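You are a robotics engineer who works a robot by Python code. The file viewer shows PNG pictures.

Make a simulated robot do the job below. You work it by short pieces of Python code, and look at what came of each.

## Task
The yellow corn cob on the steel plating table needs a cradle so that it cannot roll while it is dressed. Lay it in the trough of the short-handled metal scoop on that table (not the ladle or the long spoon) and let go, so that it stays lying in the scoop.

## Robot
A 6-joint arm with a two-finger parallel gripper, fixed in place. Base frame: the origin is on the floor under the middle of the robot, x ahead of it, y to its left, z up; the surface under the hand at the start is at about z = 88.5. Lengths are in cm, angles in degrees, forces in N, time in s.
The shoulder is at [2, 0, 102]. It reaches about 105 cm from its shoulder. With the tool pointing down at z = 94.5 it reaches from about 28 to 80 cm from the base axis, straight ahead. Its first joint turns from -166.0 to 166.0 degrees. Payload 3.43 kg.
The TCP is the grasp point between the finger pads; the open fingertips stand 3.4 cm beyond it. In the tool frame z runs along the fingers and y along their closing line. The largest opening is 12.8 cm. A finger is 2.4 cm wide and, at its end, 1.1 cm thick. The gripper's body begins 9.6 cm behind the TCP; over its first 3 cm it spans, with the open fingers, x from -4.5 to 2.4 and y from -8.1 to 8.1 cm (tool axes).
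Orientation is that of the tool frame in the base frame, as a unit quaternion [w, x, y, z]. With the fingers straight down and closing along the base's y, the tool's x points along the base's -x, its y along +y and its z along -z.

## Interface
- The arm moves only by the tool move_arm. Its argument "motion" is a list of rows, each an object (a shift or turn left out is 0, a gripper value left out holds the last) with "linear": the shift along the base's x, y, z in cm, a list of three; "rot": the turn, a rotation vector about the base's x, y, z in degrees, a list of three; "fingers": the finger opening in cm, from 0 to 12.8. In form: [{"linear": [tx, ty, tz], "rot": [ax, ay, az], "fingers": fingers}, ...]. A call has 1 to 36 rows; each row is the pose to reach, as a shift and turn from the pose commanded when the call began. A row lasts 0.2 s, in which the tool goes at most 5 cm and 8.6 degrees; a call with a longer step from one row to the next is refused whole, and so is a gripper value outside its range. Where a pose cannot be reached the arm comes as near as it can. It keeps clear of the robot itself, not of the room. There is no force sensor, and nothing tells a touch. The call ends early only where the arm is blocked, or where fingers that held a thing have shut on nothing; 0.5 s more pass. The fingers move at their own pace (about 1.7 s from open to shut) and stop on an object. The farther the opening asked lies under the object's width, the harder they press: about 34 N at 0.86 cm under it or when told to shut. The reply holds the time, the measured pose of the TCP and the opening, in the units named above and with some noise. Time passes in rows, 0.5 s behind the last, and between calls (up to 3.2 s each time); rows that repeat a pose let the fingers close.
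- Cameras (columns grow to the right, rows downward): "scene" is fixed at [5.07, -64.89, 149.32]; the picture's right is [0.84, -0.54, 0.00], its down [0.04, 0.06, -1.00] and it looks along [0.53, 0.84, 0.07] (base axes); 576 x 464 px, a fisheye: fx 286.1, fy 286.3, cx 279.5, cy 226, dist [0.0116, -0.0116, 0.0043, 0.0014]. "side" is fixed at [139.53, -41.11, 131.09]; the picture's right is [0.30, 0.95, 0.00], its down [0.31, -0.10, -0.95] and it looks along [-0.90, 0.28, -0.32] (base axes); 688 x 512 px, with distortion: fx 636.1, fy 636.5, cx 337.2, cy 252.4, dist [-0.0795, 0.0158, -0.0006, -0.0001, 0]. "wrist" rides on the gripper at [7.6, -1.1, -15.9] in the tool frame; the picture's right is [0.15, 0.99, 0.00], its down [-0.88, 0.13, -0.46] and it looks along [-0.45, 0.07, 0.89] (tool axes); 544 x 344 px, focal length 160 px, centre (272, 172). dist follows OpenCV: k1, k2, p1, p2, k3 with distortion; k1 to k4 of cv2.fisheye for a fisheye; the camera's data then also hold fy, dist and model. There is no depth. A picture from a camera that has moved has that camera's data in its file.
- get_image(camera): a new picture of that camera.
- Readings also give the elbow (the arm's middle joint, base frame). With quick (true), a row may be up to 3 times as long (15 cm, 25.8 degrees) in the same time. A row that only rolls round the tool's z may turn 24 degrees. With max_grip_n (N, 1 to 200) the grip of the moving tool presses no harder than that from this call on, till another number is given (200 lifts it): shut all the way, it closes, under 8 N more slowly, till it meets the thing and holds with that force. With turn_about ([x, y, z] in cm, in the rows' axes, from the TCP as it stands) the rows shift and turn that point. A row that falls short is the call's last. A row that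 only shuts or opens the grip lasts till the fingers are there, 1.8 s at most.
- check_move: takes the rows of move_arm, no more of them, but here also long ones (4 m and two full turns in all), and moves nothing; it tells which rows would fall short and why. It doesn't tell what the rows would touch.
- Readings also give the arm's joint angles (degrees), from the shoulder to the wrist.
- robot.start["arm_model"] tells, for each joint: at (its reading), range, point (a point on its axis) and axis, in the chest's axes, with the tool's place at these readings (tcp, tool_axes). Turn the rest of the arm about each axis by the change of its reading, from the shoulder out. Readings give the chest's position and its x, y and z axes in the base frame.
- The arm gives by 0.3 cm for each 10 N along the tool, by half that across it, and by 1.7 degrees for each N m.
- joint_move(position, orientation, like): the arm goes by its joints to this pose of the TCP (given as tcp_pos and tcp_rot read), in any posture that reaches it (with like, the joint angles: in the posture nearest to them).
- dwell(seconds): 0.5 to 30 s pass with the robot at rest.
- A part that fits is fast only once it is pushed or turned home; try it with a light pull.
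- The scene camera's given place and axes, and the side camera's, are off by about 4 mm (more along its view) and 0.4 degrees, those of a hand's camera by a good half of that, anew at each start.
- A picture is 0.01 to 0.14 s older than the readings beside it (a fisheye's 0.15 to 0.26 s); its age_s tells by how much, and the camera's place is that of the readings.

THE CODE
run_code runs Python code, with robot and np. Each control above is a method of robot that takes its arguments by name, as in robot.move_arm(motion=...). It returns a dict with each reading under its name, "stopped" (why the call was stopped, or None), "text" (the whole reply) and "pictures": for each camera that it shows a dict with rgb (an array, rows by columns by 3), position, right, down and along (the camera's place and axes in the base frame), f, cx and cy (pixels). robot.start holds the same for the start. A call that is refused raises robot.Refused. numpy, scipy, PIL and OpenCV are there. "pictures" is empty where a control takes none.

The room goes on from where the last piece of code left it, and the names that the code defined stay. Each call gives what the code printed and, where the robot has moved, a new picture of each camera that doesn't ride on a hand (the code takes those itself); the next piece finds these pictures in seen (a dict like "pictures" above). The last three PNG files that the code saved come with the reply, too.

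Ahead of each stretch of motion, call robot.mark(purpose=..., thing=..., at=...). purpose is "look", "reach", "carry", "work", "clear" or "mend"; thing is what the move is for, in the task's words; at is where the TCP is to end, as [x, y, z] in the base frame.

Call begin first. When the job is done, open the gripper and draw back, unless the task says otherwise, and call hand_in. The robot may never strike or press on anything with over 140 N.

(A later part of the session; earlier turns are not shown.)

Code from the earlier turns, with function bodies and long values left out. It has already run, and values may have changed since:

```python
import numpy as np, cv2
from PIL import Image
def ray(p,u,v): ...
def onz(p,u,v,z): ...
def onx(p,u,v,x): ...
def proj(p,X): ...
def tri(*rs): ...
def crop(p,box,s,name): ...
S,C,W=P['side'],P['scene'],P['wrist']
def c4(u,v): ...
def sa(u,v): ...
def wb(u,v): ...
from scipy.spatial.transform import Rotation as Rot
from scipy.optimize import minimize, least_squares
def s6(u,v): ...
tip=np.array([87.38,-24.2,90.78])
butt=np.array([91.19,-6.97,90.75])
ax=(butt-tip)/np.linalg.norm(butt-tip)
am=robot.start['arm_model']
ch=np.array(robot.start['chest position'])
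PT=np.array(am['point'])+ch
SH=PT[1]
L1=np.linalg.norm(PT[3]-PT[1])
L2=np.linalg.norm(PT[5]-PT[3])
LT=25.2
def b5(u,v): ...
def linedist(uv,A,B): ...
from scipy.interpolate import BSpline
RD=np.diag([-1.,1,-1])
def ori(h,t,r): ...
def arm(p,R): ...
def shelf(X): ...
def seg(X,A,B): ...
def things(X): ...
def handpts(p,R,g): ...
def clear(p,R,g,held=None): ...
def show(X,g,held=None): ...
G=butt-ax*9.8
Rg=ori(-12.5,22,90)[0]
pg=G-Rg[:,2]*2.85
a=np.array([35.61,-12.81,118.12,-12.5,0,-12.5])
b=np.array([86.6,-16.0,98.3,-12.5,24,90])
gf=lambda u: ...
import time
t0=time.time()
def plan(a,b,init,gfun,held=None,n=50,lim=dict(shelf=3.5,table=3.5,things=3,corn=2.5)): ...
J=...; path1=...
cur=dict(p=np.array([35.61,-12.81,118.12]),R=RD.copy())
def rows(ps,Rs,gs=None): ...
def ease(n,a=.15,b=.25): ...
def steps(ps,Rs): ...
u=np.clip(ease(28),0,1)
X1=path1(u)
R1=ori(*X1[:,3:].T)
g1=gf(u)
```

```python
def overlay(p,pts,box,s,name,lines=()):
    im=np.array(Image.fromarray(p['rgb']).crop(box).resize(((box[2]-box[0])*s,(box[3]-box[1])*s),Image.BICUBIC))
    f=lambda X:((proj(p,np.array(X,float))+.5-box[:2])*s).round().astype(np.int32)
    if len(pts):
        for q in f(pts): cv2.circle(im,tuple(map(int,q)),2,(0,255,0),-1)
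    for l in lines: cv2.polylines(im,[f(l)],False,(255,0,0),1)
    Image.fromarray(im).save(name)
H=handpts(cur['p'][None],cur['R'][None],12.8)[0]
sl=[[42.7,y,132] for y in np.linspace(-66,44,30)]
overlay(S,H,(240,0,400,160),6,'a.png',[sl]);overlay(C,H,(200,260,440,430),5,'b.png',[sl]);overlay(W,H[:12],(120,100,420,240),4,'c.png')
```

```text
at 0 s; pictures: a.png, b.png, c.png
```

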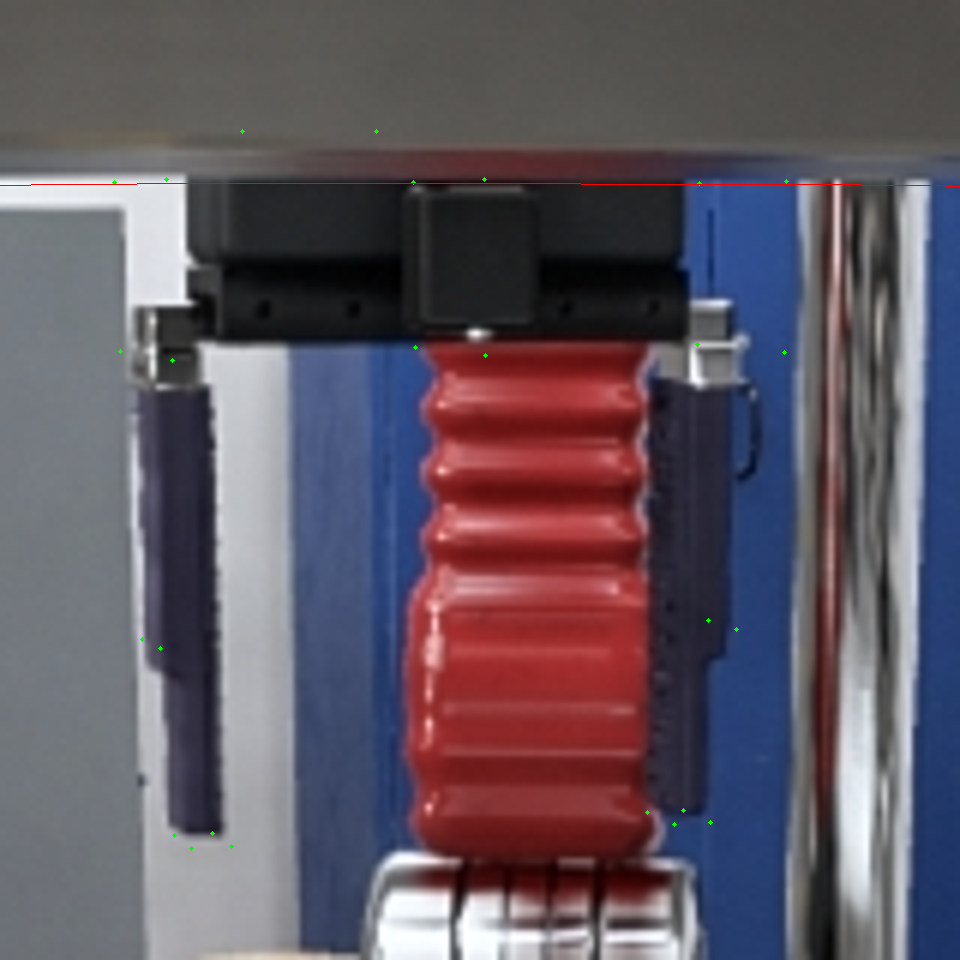

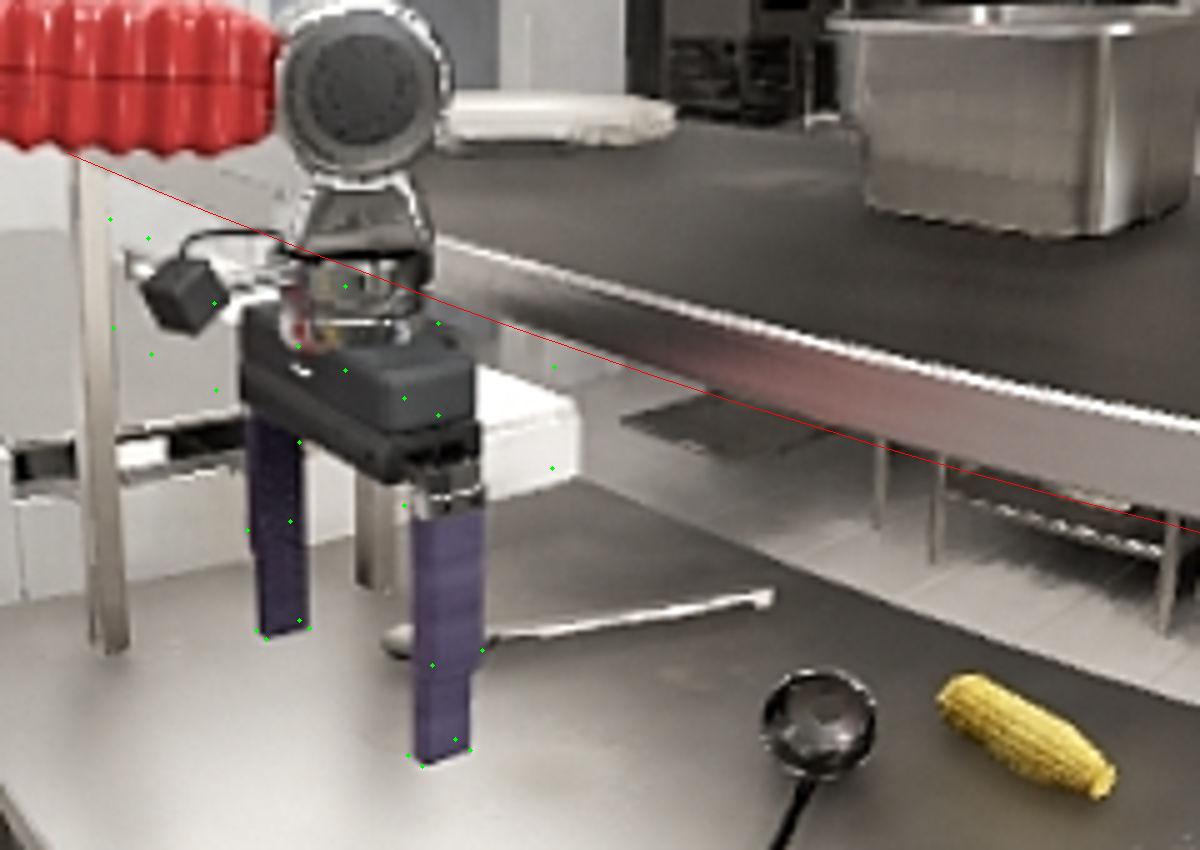

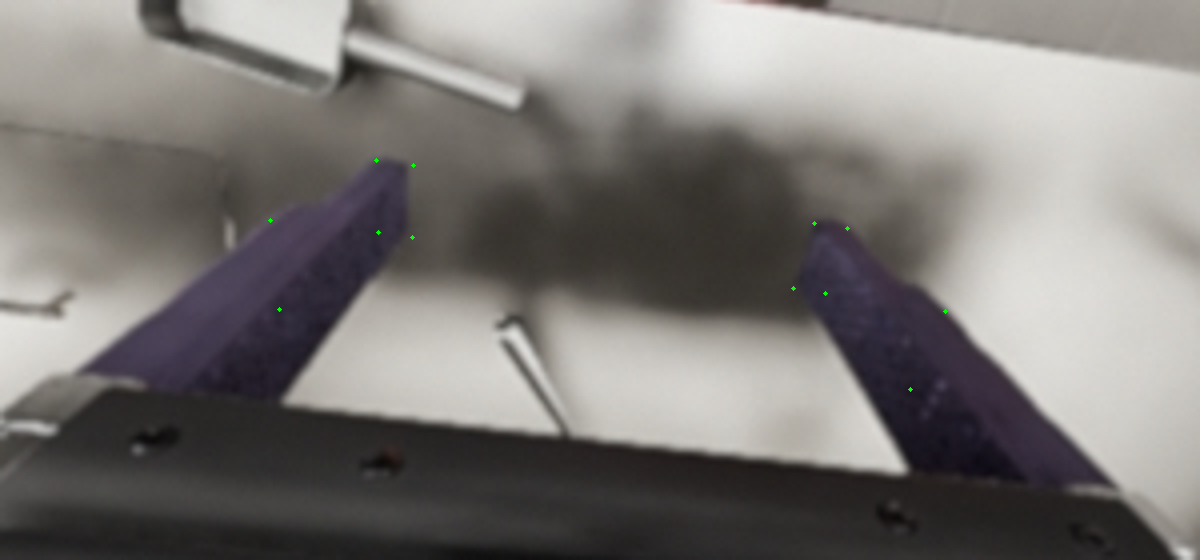

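```python
def go(ps,Rs,gs=None,**kw):
    r=robot.move_arm(motion=rows(ps,Rs,gs),**kw)
    print(r['text'],'| stopped:',r['stopped'])
    cur['p']=np.array(ps[-1],float);cur['R']=np.array(Rs[-1])
    q=r['tcp_rot'];cur['mp']=np.array(r['tcp_pos']);cur['mR']=Rot.from_quat([*q[1:],q[0]]).as_matrix();cur['g']=r['finger_gap']
    print('err',(cur['mp']-cur['p']).round(2),Rot.from_matrix(cur['mR']@cur['R'].T).as_rotvec(degrees=True).round(2))
    return r
def snap(): return [robot.get_image(camera=c)['pictures'][c] for c in('side','scene','wrist')]
robot.mark(purpose='reach',thing='yellow corn cob',at=pg.round(1).tolist())
r=go(X1[:,:3],R1,g1)
S1,C1,W1=snap()
H=handpts(cur['mp'][None],cur['mR'][None],cur['g'])[0][:12]
overlay(S1,H,(300,300,560,500),5,'a.png',[[tip,butt]]);overlay(W1,H,(160,40,400,260),5,'b.png',[[tip,butt]]);overlay(C1,H,(340,340,460,440),8,'c.png',[[tip,butt]])
```

```text
time_s: 6.7
tcp_pos: [86.55, -16.05, 98.56]
tcp_rot: [0.161, 0.762, 0.613, 0.132]
finger_gap: 7.54
joint angles: [10.6, 56.7, 0.0, 37.5, -0.5, 61.8, 91.9]
elbow: [36.97, -6.56, 120.49]
joints allow a turn about the tool's z of: [80.0, -260.0]
chest position: [0.09, -0.0, 101.87]
chest axes: [[1.0, 0.0, -0.0005], [0.0, 1.0, 0.0], [0.0005, 0.0, 1.0]] | stopped: None
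err [-0.05 -0.05  0.26] [ 0.2  -0.08  0.18]
at 7 s; pictures: scene, side, a.png, b.png, c.png
```

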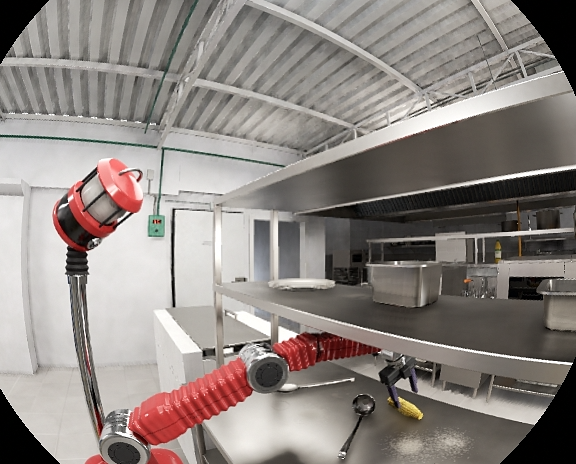

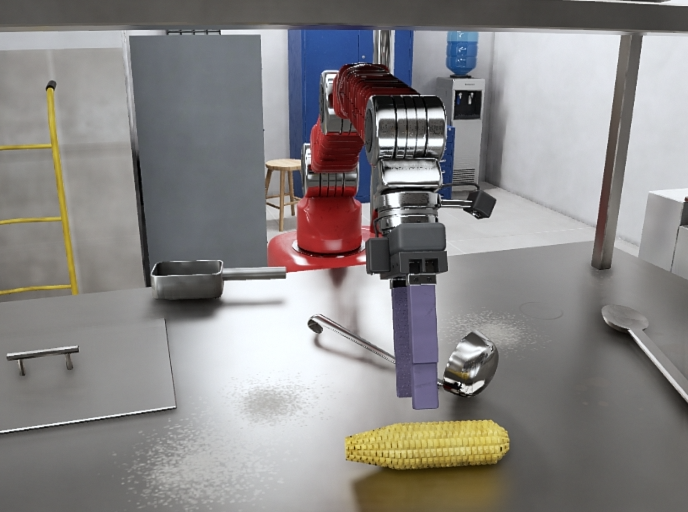

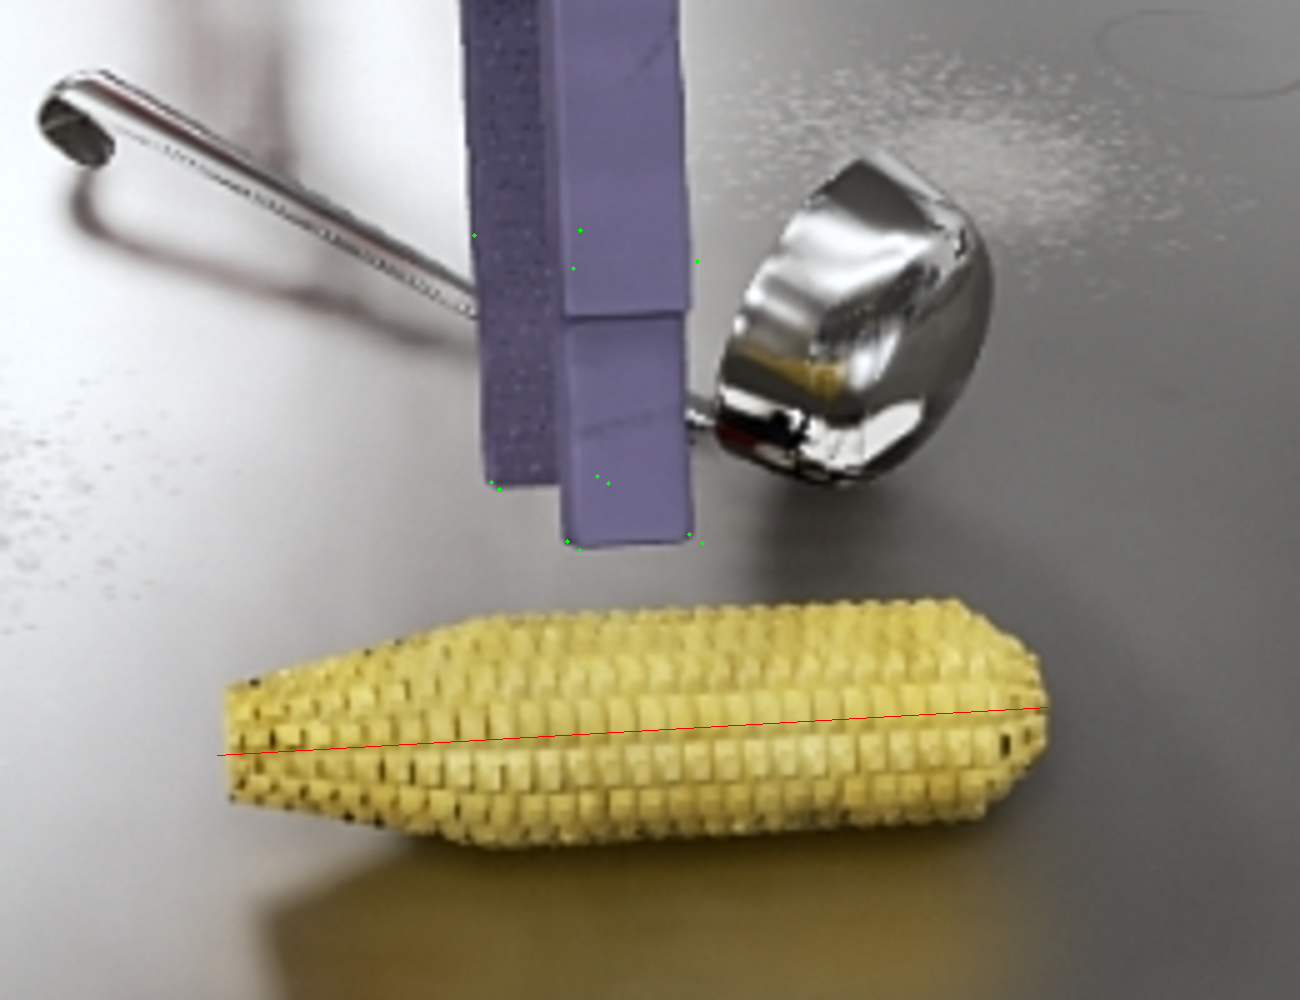

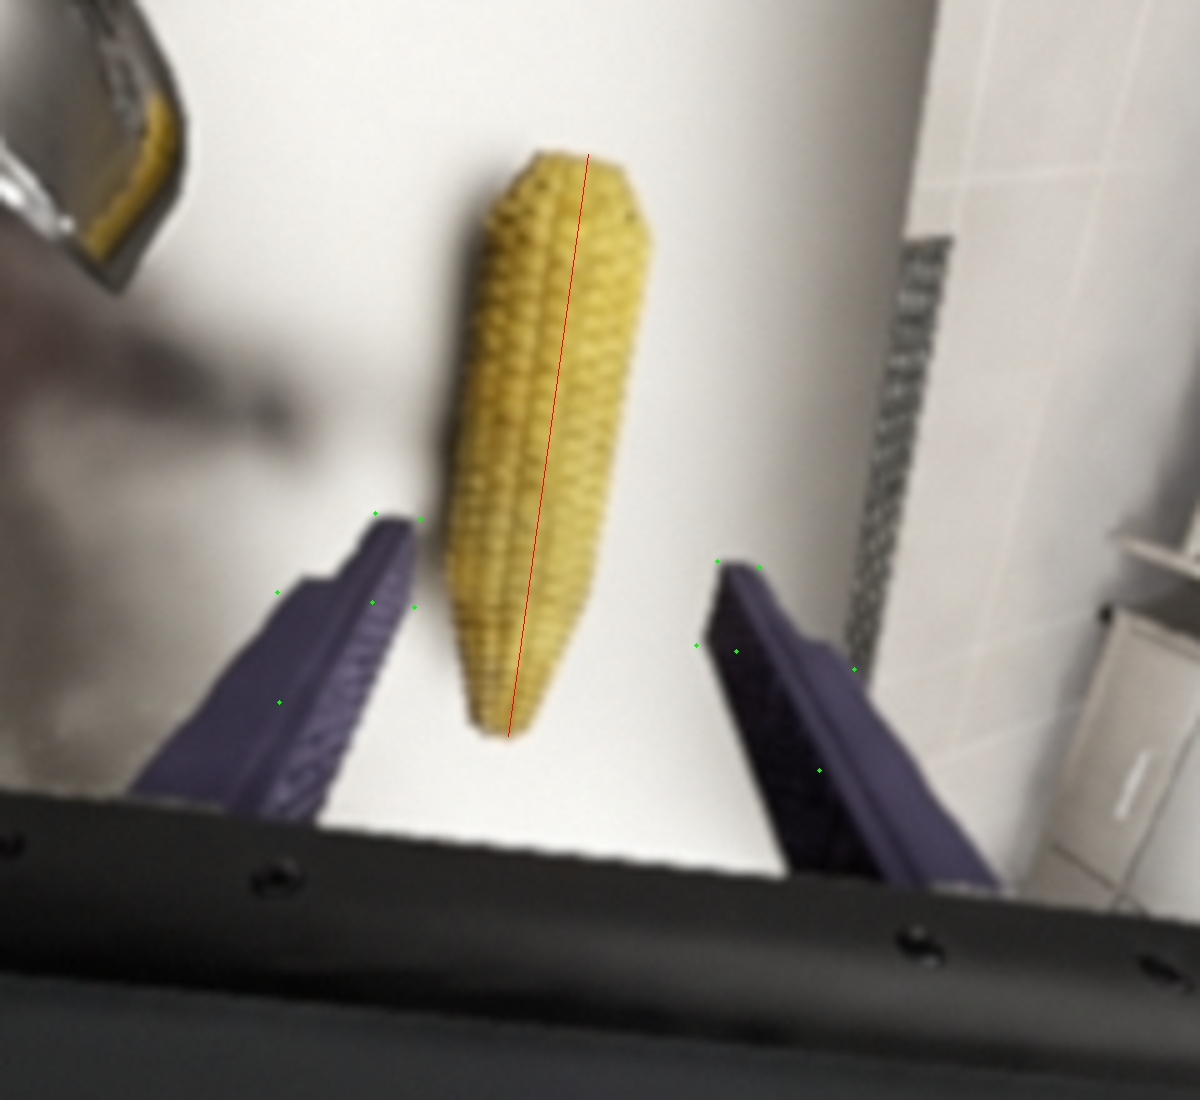

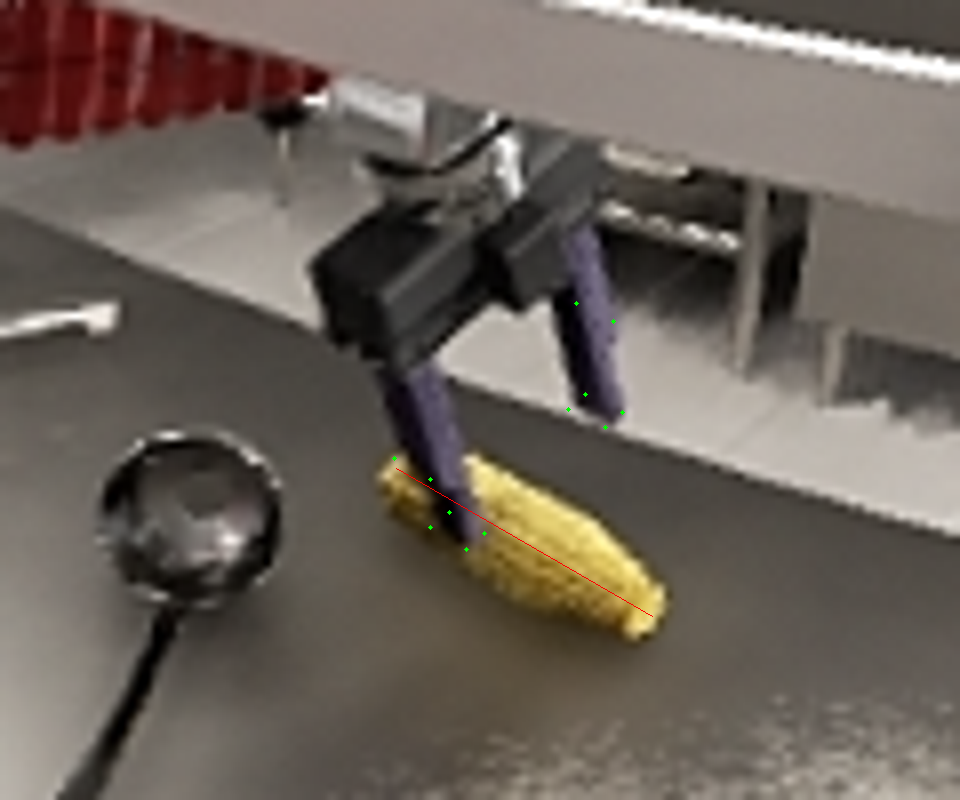

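```python
def cz(box,s): return lambda u,v:(box[0]+u/s-.5,box[1]+v/s-.5)
w5=cz((160,40),5)
rs=[ray(S,*s6(*uv)) for uv in [(420,139),(430,419),(700,128),(700,402),(950,118),(980,384)]]
rs+=[ray(W1,*w5(*uv)) for uv in [(481,235),(465,380),(446,550),(652,250),(626,400),(597,570)]]
def res(x):
    A=np.array([x[0],-24,x[1]]);B=np.array([x[2],-7,x[3]]);a=(B-A)/np.linalg.norm(B-A)
    return [abs((o-A)@np.cross(a,d))/np.linalg.norm(np.cross(a,d))-x[4] for o,d in rs]
f=least_squares(res,[87.2,90.8,91,90.8,2.3]);print(f.x.round(2),f.fun.round(2),np.degrees(np.arctan2(f.x[2]-f.x[0],17)))
print('butt',tri(ray(S,*s6(1072,242)),ray(W1,*w5(580,157))),'tip',tri(ray(S,*s6(93,292)),ray(W1,*w5(499,730))))
print('table far edge',[onz(W1,*w5(*uv),z).round(1) for uv in[(935,20),(850,600)] for z in (88,88.5)],[onz(C,*c4(*uv),z).round(1) for uv in[(800,837),(1200,950)] for z in (88,88.5)])
```

```text
[87.02 90.76 90.97 90.69  2.32] [ 0.03  0.05  0.   -0.   -0.03 -0.04 -0.06 -0.01  0.07 -0.05 -0.01  0.06] 13.0816544586964
butt (array([90.99, -6.99, 90.75]), [0.03, 0.03]) tip (array([ 87.08, -23.85,  90.77]), [0.03, 0.03])
table far edge [array([104.7,  -3.9,  88. ]), array([104.3,  -4. ,  88.5]), array([104.9, -24.6,  88. ]), array([104.5, -24.2,  88.5])] [array([104.8,  -2.8,  88. ]), array([104. ,  -3.3,  88.5]), array([105.9, -48.4,  88. ]), array([105. , -48.6,  88.5])]
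at 7 s; pictures: none, as the robot has not moved
```

```python
butt=np.array([90.97,-7,90.71]);tip=np.array([87.05,-23.87,90.75]);ax=(butt-tip)/np.linalg.norm(butt-tip)
G=butt-ax*10.2; Rg=ori(-13.1,22,90)[0]; pg=G-Rg[:,2]*2.8
pc=pg-np.array([-.03,-.03,.12])
u=ease(7,.25,.5)
X=b+u[:,None]*(np.r_[pc,-13.1,22,90]-b); g=7.5+(5.8-7.5)*u
show(X,g)
r=go(X[:,:3],ori(*X[:,3:].T),g)
S2,C2,W2=snap()
H=handpts(cur['mp'][None],cur['mR'][None],cur['g'])[0][:12]
print(pg,H[:,2].min(),'corn in tool',(G-cur['mp'])@cur['mR'])
overlay(S2,H,(300,340,560,500),5,'a.png',[[tip,butt]]);overlay(W2,H,(160,40,400,260),4,'b.png',[[tip,butt]]);overlay(C2,H,(340,340,460,440),8,'c.png',[[tip,butt]])
```

```text
['shelf', 'table', 'things', 'corn', 'd', 'j6']
[ 86.7 -16.   98.  -12.5  23.9  90. ] [5.0, 4.4, 5.6, 2.6, 78.3, 61.4]
[ 86.9 -16.2  97.  -12.7  23.5  90. ] [5.8, 3.5, 5.5, 1.9, 78.4, 61.6]
[ 87.1 -16.3  95.8 -12.8  23.   90. ] [6.8, 2.5, 5.4, 1.1, 78.6, 61.8]
[ 87.4 -16.5  94.7 -12.9  22.6  90. ] [7.8, 1.4, 5.3, 0.7, 78.9, 62.2]
[ 87.5 -16.6  93.9 -13.   22.3  90. ] [8.6, 0.7, 4.8, 0.6, 79.0, 62.6]
[ 87.6 -16.6  93.4 -13.1  22.1  90. ] [9.1, 0.2, 4.5, 0.7, 79.1, 62.8]
[ 87.7 -16.7  93.2 -13.1  22.   90. ] [9.2, 0.1, 4.4, 0.7, 79.2, 62.9]
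time_s: 8.4
tcp_pos: [87.73, -16.55, 93.49]
tcp_rot: [0.152, 0.769, 0.61, 0.118]
finger_gap: 5.96
joint angles: [10.7, 63.4, 0.0, 31.5, -1.2, 62.9, 92.8]
elbow: [38.71, -7.16, 116.61]
joints allow a turn about the tool's z of: [80.0, -260.0]
chest position: [0.1, -0.0, 101.87]
chest axes: [[1.0, 0.0, -0.0006], [0.0, 1.0, 0.0], [0.0006, 0.0, 1.0]] | stopped: None
err [0.06 0.12 0.28] [-0.26 -0.13 -0.1 ]
[ 87.63978573 -16.69754405  93.32967206] 88.79651283522358 corn in tool [-0.15153534 -0.11981092  2.92858006]
at 8 s; pictures: scene, side, a.png, b.png, c.png
```

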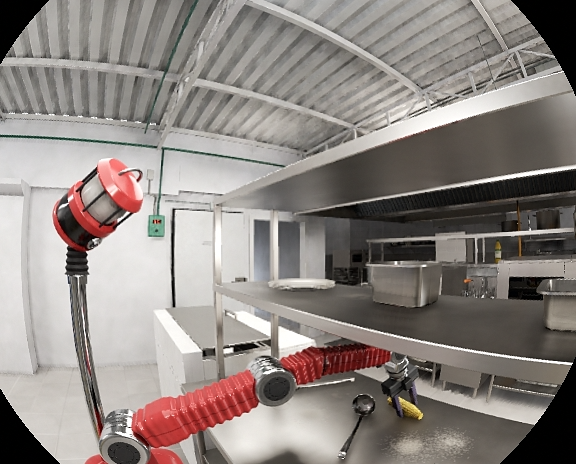

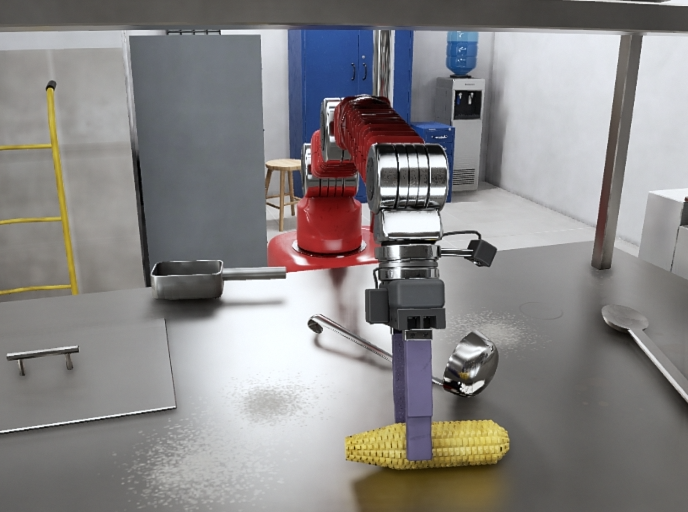

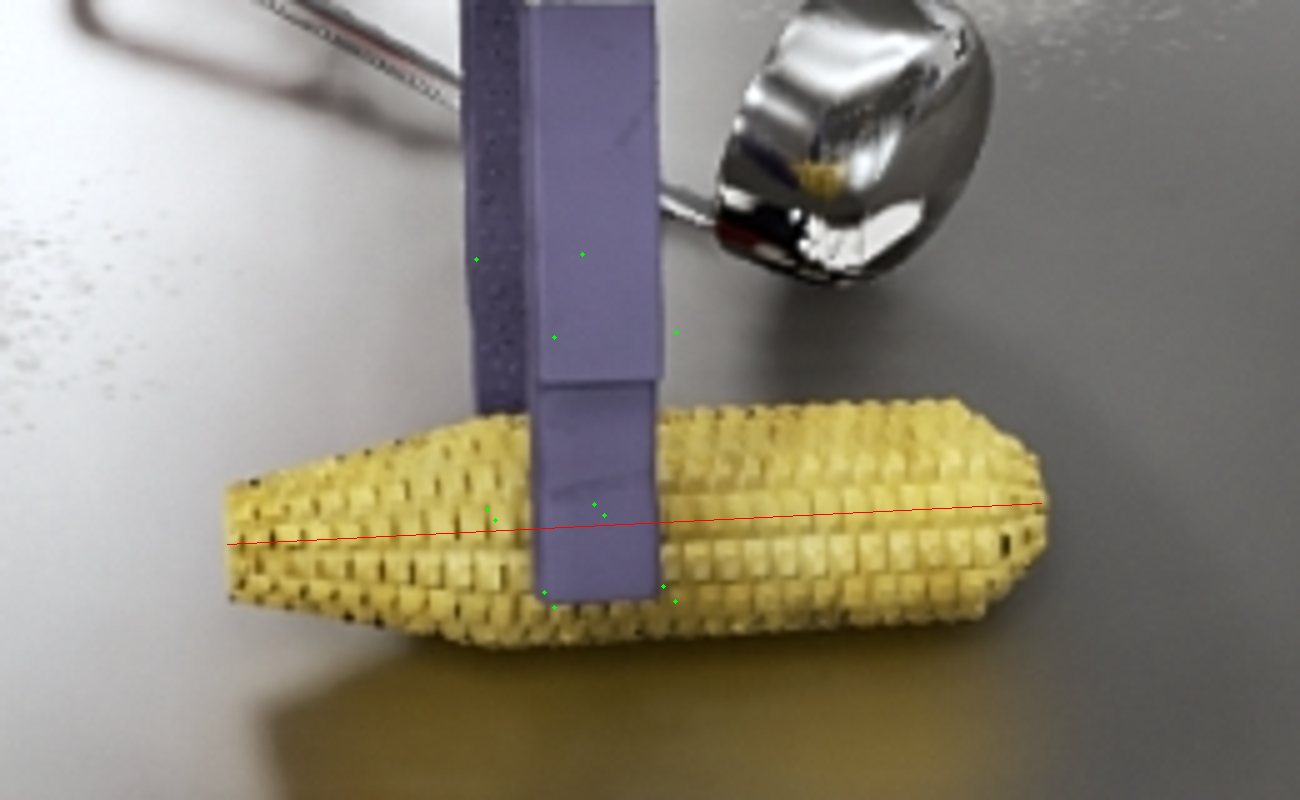

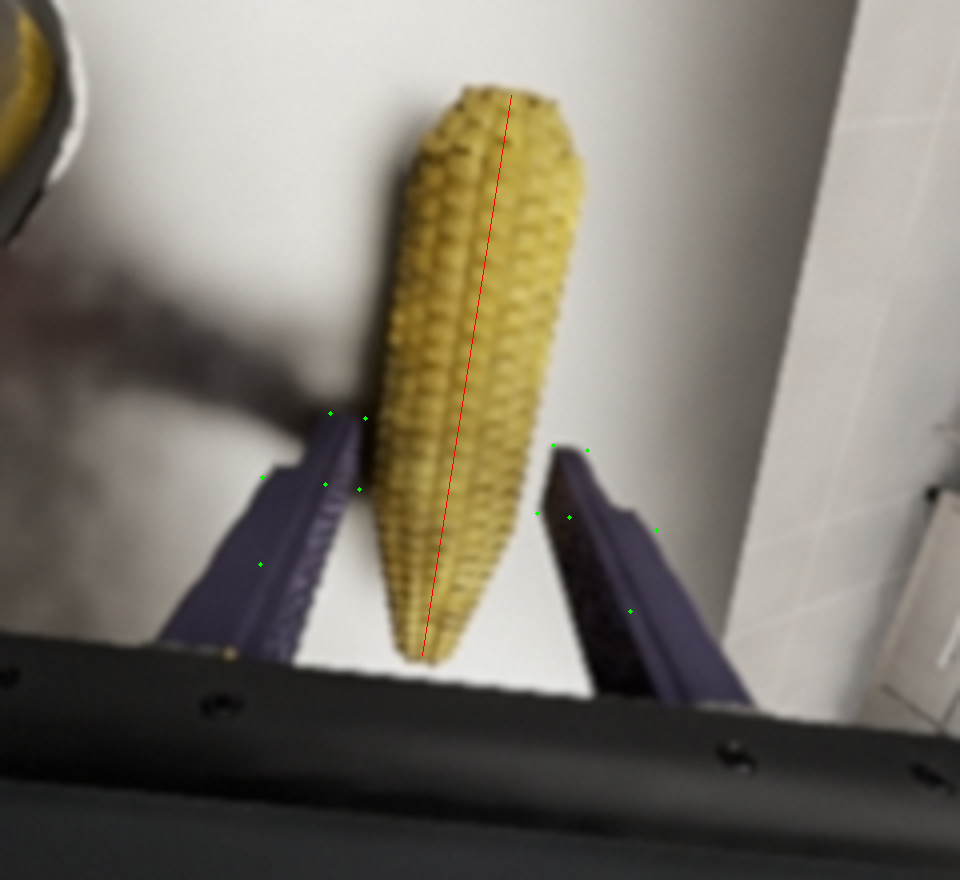

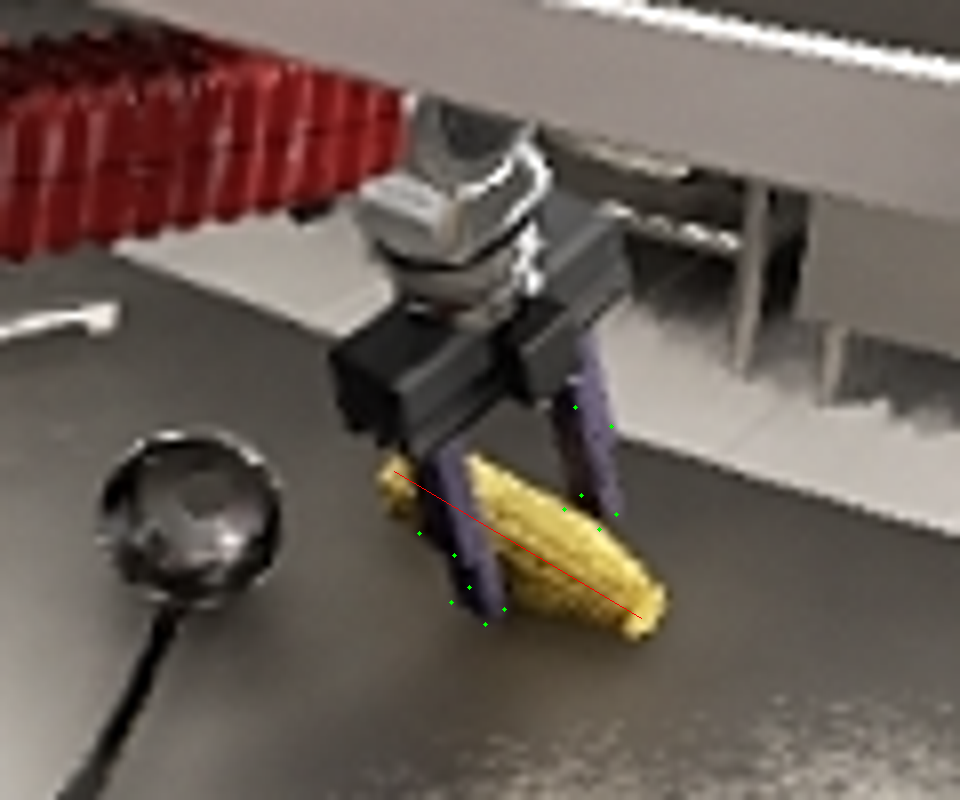

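```python
p0=cur['p'].copy()
ps=[p0+[0,0,-z] for z in(.1,.2,.25,.25)]
r=go(ps,[Rg]*4,[0]*4,max_grip_n=30)
S2,C2,W2=snap()
H=handpts(cur['mp'][None],cur['mR'][None],cur['g'])[0][:12]
print(H[:,2].min(),'corn in tool',(G-cur['mp'])@cur['mR'])
overlay(S2,H,(300,340,560,500),5,'a.png',[[tip,butt]]);overlay(W2,H,(160,40,400,260),4,'b.png',[[tip,butt]])
```

```text
time_s: 9.4
tcp_pos: [87.74, -16.64, 93.31]
tcp_rot: [0.152, 0.769, 0.61, 0.118]
finger_gap: 4.55
joint angles: [10.6, 63.5, 0.0, 31.4, -1.2, 62.9, 92.9]
elbow: [38.8, -6.89, 116.39]
joints allow a turn about the tool's z of: [80.0, -260.0]
chest position: [0.09, -0.0, 101.87]
chest axes: [[1.0, 0.0, -0.0004], [0.0, 1.0, 0.0], [0.0004, 0.0, 1.0]] | stopped: None
err [0.07 0.03 0.35] [-0.26 -0.13 -0.1 ]
88.882686556274 corn in tool [-0.06690854 -0.07976839  2.75015669]
at 9 s; pictures: scene, side, a.png, b.png
```

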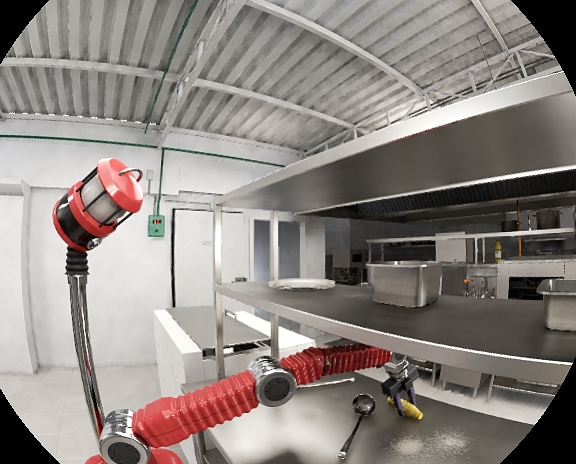

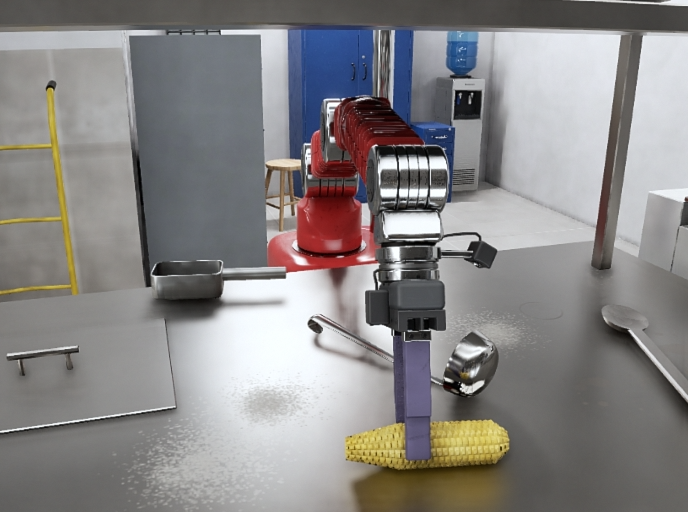

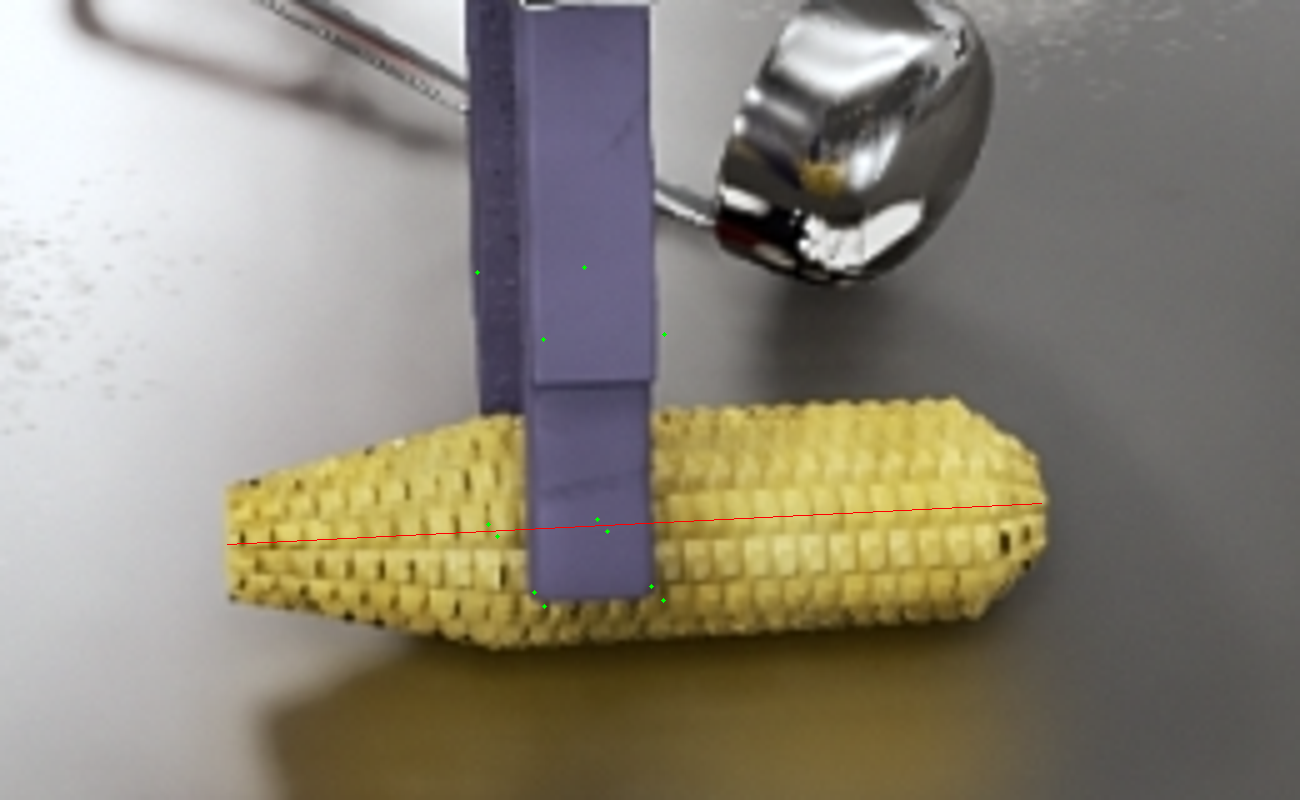

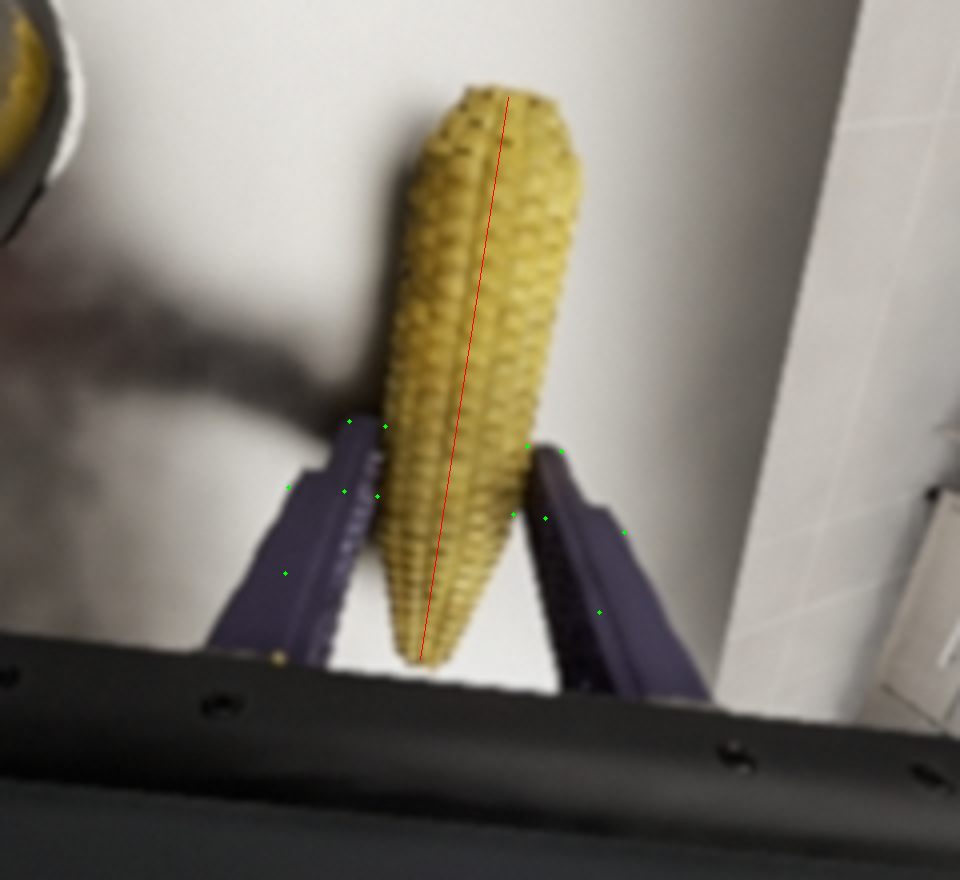

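```python
held=[np.array([x,0,2.75]) for x in(9,4,0,-3,-6)]
a2=np.r_[cur['p'],-13.1,22,90]; b2=np.array([33.07,-37.62,104.0,-99.4,28,0])
g2=lambda u:0*u+4.55
path2,J=plan(a2,b2,[[86.5,-18,99,-15,25,90],[80,-33,100,-45,42,85],[66,-42,99,-68,55,80],[48,-40,102,-85,45,55],[36,-38,105,-95,32,15]],g2,held,lim=dict(shelf=3.5,table=3.5,things=3.5))
print(J)
u=np.clip(ease(34,.25,.25),0,1);X2=path2(u);R2=ori(*X2[:,3:].T);show(X2,4.55,held);print(steps(X2[:,:3],R2))
print(robot.check_move(motion=rows(X2[:,:3],R2))['text'])
```

```text
75.0369531464191
['shelf', 'table', 'things', 'corn', 'd', 'j6']
[ 87.7 -16.8  93.  -13.7  22.3  89.6] [9.1, -0.4, 4.3, 9.0, 79.0, 61.7]
[ 87.6 -17.1  93.2 -15.3  23.4  88.6] [8.5, -0.2, 4.3, 9.0, 78.6, 59.5]
[ 87.6 -17.6  93.4 -18.   25.2  87. ] [7.7, -0.1, 4.4, 9.0, 78.0, 56.0]
[ 87.6 -18.4  93.8 -21.4  27.7  85.2] [6.8, 0.2, 4.5, 9.0, 77.2, 51.5]
[ 87.5 -19.3  94.2 -25.3  31.1  83.2] [5.9, 0.5, 4.6, 9.0, 76.2, 46.5]
[ 87.4 -20.5  94.7 -29.5  35.3  81.5] [5.1, 0.8, 4.8, 9.0, 75.1, 41.0]
[ 87.2 -21.8  95.2 -33.6  40.3  80.2] [4.3, 1.3, 5.1, 9.0, 73.8, 35.7]
[ 86.9 -23.4  95.7 -37.3  46.   79.6] [3.8, 1.8, 5.7, 9.0, 72.4, 31.2]
[ 86.2 -25.   96.2 -40.5  52.1  79.5] [3.5, 2.5, 5.1, 9.0, 70.8, 28.4]
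[ 85.3 -26.5  96.7 -42.8  57.7  79.6] [3.4, 3.0, 4.3, 9.0, 69.1, 28.1]
[ 83.9 -27.8  96.9 -44.5  62.5  79.7] [3.4, 3.4, 3.7, 9.0, 67.3, 29.8]
[ 82.1 -28.9  97.1 -45.7  66.5  79.3] [3.5, 3.7, 3.5, 9.0, 65.3, 32.6]
[ 79.9 -29.9  97.2 -46.6  69.5  78.5] [3.7, 3.8, 3.9, 9.0, 63.1, 35.7]
[ 77.5 -30.7  97.3 -47.3  71.5  77.3] [3.8, 3.6, 5.0, 9.0, 60.8, 38.4]
[ 74.9 -31.4  97.4 -48.   72.5  75.7] [3.5, 3.5, 4.8, 9.0, 58.4, 40.5]
[ 72.1 -31.9  97.6 -48.7  72.6  73.9] [3.4, 3.6, 4.3, 9.0, 56.0, 41.5]
[ 69.3 -32.4  97.8 -49.5  71.5  71.7] [3.8, 3.5, 4.0, 9.0, 53.8, 41.2]
[ 66.5 -32.9  98.3 -50.5  69.4  69.2] [4.5, 3.5, 4.2, 9.0, 51.8, 39.6]
[ 63.7 -33.3  98.8 -51.8  66.4  66.4] [5.4, 3.6, 5.7, 9.0, 50.2, 36.9]
[ 60.9 -33.6  99.4 -53.4  62.7  63.2] [6.0, 3.8, 7.5, 9.0, 49.0, 33.6]
[ 58.2 -34.  100.1 -55.4  58.6  59.7] [6.4, 4.0, 9.9, 9.0, 48.2, 30.5]
[ 55.4 -34.3 100.8 -57.7  54.2  55.7] [6.4, 4.3, 10.3, 9.0, 47.7, 28.4]
[ 52.6 -34.6 101.5 -60.4  49.7  51.4] [6.7, 4.6, 9.4, 9.0, 47.5, 28.0]
[ 49.8 -35.  102.1 -63.6  45.3  46.5] [6.1, 5.0, 9.2, 9.0, 47.5, 29.5]
[ 46.9 -35.4 102.7 -67.3  41.1  41. ] [5.9, 5.4, 9.1, 9.0, 47.7, 32.3]
[ 44.1 -35.8 103.2 -71.7  37.4  34.8] [4.9, 5.7, 7.1, 9.0, 47.8, 36.1]
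[ 41.5 -36.2 103.5 -76.5  34.4  28.4] [4.0, 6.0, 5.2, 9.0, 48.0, 39.7]
[ 39.3 -36.6 103.8 -81.4  32.2  22. ] [3.6, 6.2, 3.1, 9.0, 48.1, 42.9]
[ 37.4 -36.9 103.9 -86.1  30.6  16.1] [3.5, 6.3, 1.7, 9.0, 48.2, 45.6]
[ 35.9 -37.1 104.  -90.5  29.5  10.7] [3.5, 6.4, 0.8, 9.0, 48.3, 47.9]
[ 34.6 -37.3 104.  -94.2  28.7   6.2] [3.6, 6.5, 0.3, 9.0, 48.4, 49.6]
[ 33.8 -37.5 104.  -97.   28.3   2.8] [3.7, 6.5, 0.1, 9.0, 48.4, 50.8]
[ 33.2 -37.6 104.  -98.8  28.1   0.7] [3.8, 6.5, 0.1, 9.0, 48.4, 51.6]
[ 33.1 -37.6 104.  -99.4  28.    0. ] [3.8, 6.5, 0.1, 9.0, 48.5, 51.8]
(np.float64(2.9353152891047625), np.float64(6.875533326586125))
would fall short: row 11, 12, 13, 14, 15, 16, 17, 18, 19, 20, 21 (row 11: joint 6 at its end (1 is at the shoulder); short by 1.8 cm and 5.0 degrees; another posture of the arm reaches the last pose)
at 9 s; pictures: scene, side
```

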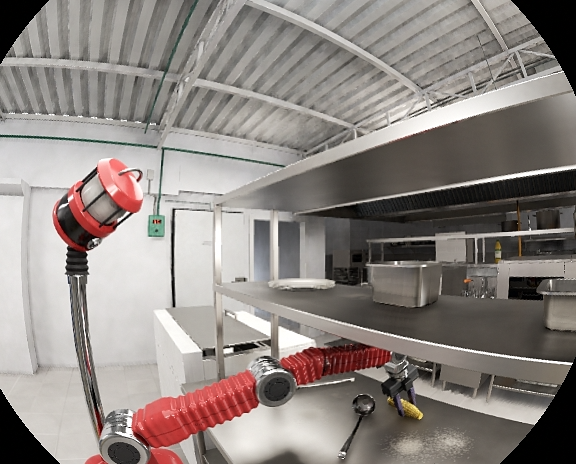

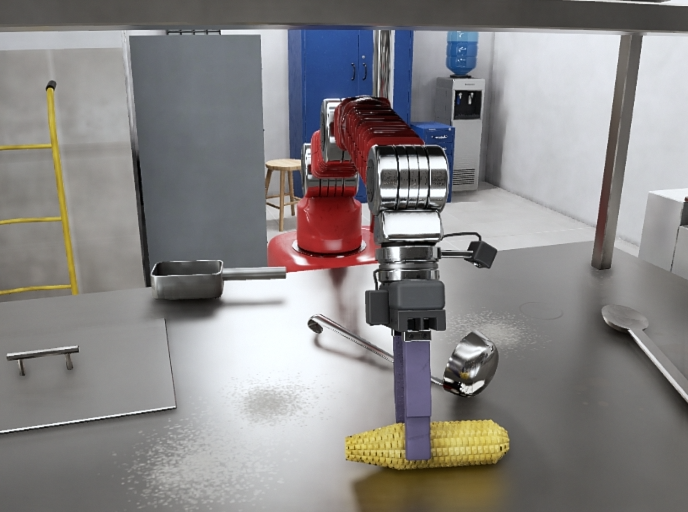

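```python
clear0=clear
def things(X):
    pan=np.linalg.norm(np.maximum(np.maximum(np.array([54,-110,80])-X,X-np.array([88,-66,104])),0),axis=-1)
    return np.min([seg(X,[54.6,-18.3,90],[75,-8,89.5])-1.5,seg(X,[78.3,-4.9,92.9],[78.3,-4.9,92.9])-4.7,seg(X,[57,-51,91.5],[57,-61,91.5])-1,
      np.linalg.norm(np.maximum(np.maximum(np.array([29,-41.5,80])-X,X-np.array([38,-18,93.1])),0),axis=-1),pan],axis=0)
def clear(p,R,g,held=None):
    c=clear0(p,R,g,held); w,e,f,up,el,d,j6=arm(p,R); fa=f*np.cos(.1)-up*np.sin(.1)
    n=np.cross(fa,R[:,:,2]); j7=np.degrees(np.arctan2((n*R[:,:,0]).sum(1),(n*R[:,:,1]).sum(1))); j7=(j7+90)%360-90
    c['j7']=j7; c['j7m']=(160-j7)/5
    return c
LIM=dict(shelf=3.3,table=3.3,things=3.3,j7m=0)
a3=np.array([87.0,-17.6,96.6,-13.1,23,90])
cands=[]
for init in ([[86,-21,99,-10,28,92],[80,-32,99,10,45,100],[63,-38,99,10,50,95],[45,-38,102,-45,30,45],[36,-38,105,-95,28,5]],
             [[86,-21,99,-15,25,90],[78,-42,101,-45,38,70],[58,-56,101,-75,42,55],[42,-48,103,-90,35,30],[35,-40,105,-97,30,8]]):
    pth,J=plan(a3,b2,init,g2,held,lim=LIM);cands.append(pth);print(J);show(pth(np.linspace(0,1,16)),4.55,held)
```

```text
58.22324479701577
['shelf', 'table', 'things', 'corn', 'd', 'j6', 'j7', 'j7m']
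[ 87.  -17.6  96.6 -13.1  23.   90. ] [6.8, 3.3, 5.6, 9.0, 79.0, 63.5, 91.8, 13.6]
[ 84.2 -21.   97.3   5.4  23.6 105.6] [4.5, 3.3, 4.4, 9.0, 77.6, 61.3, 80.1, 16.0]
[ 81.4 -24.3  97.9  20.9  26.  118.1] [3.5, 3.4, 5.2, 9.0, 76.9, 63.1, 68.8, 18.2]
[ 78.4 -27.5  98.4  33.1  29.5 127.6] [3.3, 3.5, 7.6, 9.0, 76.6, 67.5, 59.2, 20.2]
[ 75.2 -30.5  98.8  41.7  33.2 133.9] [3.4, 3.4, 10.8, 9.0, 76.4, 72.6, 51.8, 21.6]
[ 71.7 -33.   98.9  46.7  36.3 137.2] [3.4, 3.3, 12.9, 9.0, 75.8, 76.3, 45.5, 22.9]
[ 67.9 -35.1  99.   48.4  38.3 137.8] [3.3, 3.3, 11.7, 9.0, 74.5, 77.5, 39.7, 24.1]
[ 63.9 -36.6  99.1  47.2  38.4 136.3] [3.4, 3.4, 10.5, 9.0, 72.2, 76.0, 34.5, 25.1]
[ 59.7 -37.5  99.3  43.4  36.  132.9] [3.5, 3.9, 7.3, 9.0, 69.2, 72.1, 30.8, 25.8]
[ 55.3 -37.9  99.7  36.4  31.4 127. ] [3.6, 4.7, 5.9, 9.0, 65.4, 66.2, 29.4, 26.1]
[ 51.  -37.9 100.3  24.6  26.  116.8] [4.3, 5.8, 7.2, 9.0, 61.3, 59.1, 30.6, 25.9]
[ 46.8 -37.8 101.1   6.5  21.2 100.4] [3.6, 7.4, 7.7, 9.0, 57.4, 52.4, 34.9, 25.0]
[ 43.  -37.7 102.1 -19.1  18.3  76.4] [3.3, 8.1, 5.6, 9.0, 54.2, 47.5, 42.7, 23.5]
[ 39.6 -37.7 103.2 -48.9  18.   48. ] [3.3, 7.9, 4.3, 9.0, 51.9, 45.7, 53.6, 21.3]
[ 36.3 -37.7 103.9 -77.5  21.1  20.7] [3.3, 7.5, 2.9, 9.0, 50.2, 47.4, 66.0, 18.8]
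[ 33.1 -37.6 104.  -99.4  28.    0. ] [3.8, 6.5, 1.9, 9.0, 48.5, 51.8, 78.9, 16.2]
78.36380778364234
['shelf', 'table', 'things', 'corn', 'd', 'j6', 'j7', 'j7m']
[ 87.  -17.6  96.6 -13.1  23.   90. ] [6.8, 3.3, 5.6, 9.0, 79.0, 63.5, 91.8, 13.6]
[ 85.  -20.6  98.3 -41.   27.4  64.6] [4.3, 3.3, 6.3, 9.0, 77.7, 60.4, 100.7, 11.9]
[ 83.1 -23.6  99.9 -59.8  35.3  48.4] [3.4, 3.4, 8.3, 9.0, 76.8, 61.0, 110.2, 10.0]
[ 80.8 -26.5 101.2 -71.6  45.4  38.7] [3.3, 3.4, 7.7, 9.0, 75.6, 62.9, 119.5, 8.1]
[ 78.1 -29.4 102.  -78.3  56.4  33. ] [3.4, 3.4, 5.9, 9.0, 73.7, 64.7, 128.9, 6.2]
[ 74.8 -32.2 102.4 -81.7  67.   29.3] [3.3, 3.3, 5.1, 9.0, 70.8, 66.7, 138.4, 4.3]
[ 71.1 -34.7 102.5 -82.7  75.9  26.9] [3.3, 3.3, 5.9, 9.0, 67.1, 68.8, 147.5, 2.5]
[ 67.1 -36.8 102.6 -82.4  81.9  25.2] [3.6, 3.3, 4.1, 9.0, 63.1, 70.5, 155.0, 1.0]
[ 62.8 -38.2 102.7 -81.6  83.6  23.6] [3.2, 3.4, 3.3, 9.0, 58.8, 70.3, 159.4, 0.1]
[ 58.5 -39.  103.1 -80.9  81.1  22. ] [3.4, 3.6, 4.0, 9.0, 54.7, 67.0, 160.0, 0.0]
[ 54.2 -39.3 103.7 -80.3  75.2  20.7] [5.0, 4.0, 6.7, 9.0, 51.1, 60.7, 156.6, 0.7]
[ 49.9 -39.2 104.4 -79.9  66.9  19.8] [6.1, 4.7, 10.7, 9.0, 48.3, 52.4, 148.1, 2.4]
[ 45.6 -38.9 105.3 -79.9  57.1  19.3] [6.6, 5.8, 8.4, 9.0, 46.9, 44.7, 133.0, 5.4]
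[ 41.5 -38.5 105.8 -81.7  46.8  17.6] [5.1, 6.9, 5.0, 9.0, 47.0, 42.1, 111.9, 9.6]
[ 37.3 -38.  105.6 -87.5  36.9  12. ] [3.3, 7.3, 2.8, 9.0, 47.8, 45.7, 92.4, 13.5]
[ 33.1 -37.6 104.  -99.4  28.    0. ] [3.8, 6.5, 1.9, 9.0, 48.5, 51.8, 78.9, 16.2]
at 9 s; pictures: none, as the robot has not moved
```

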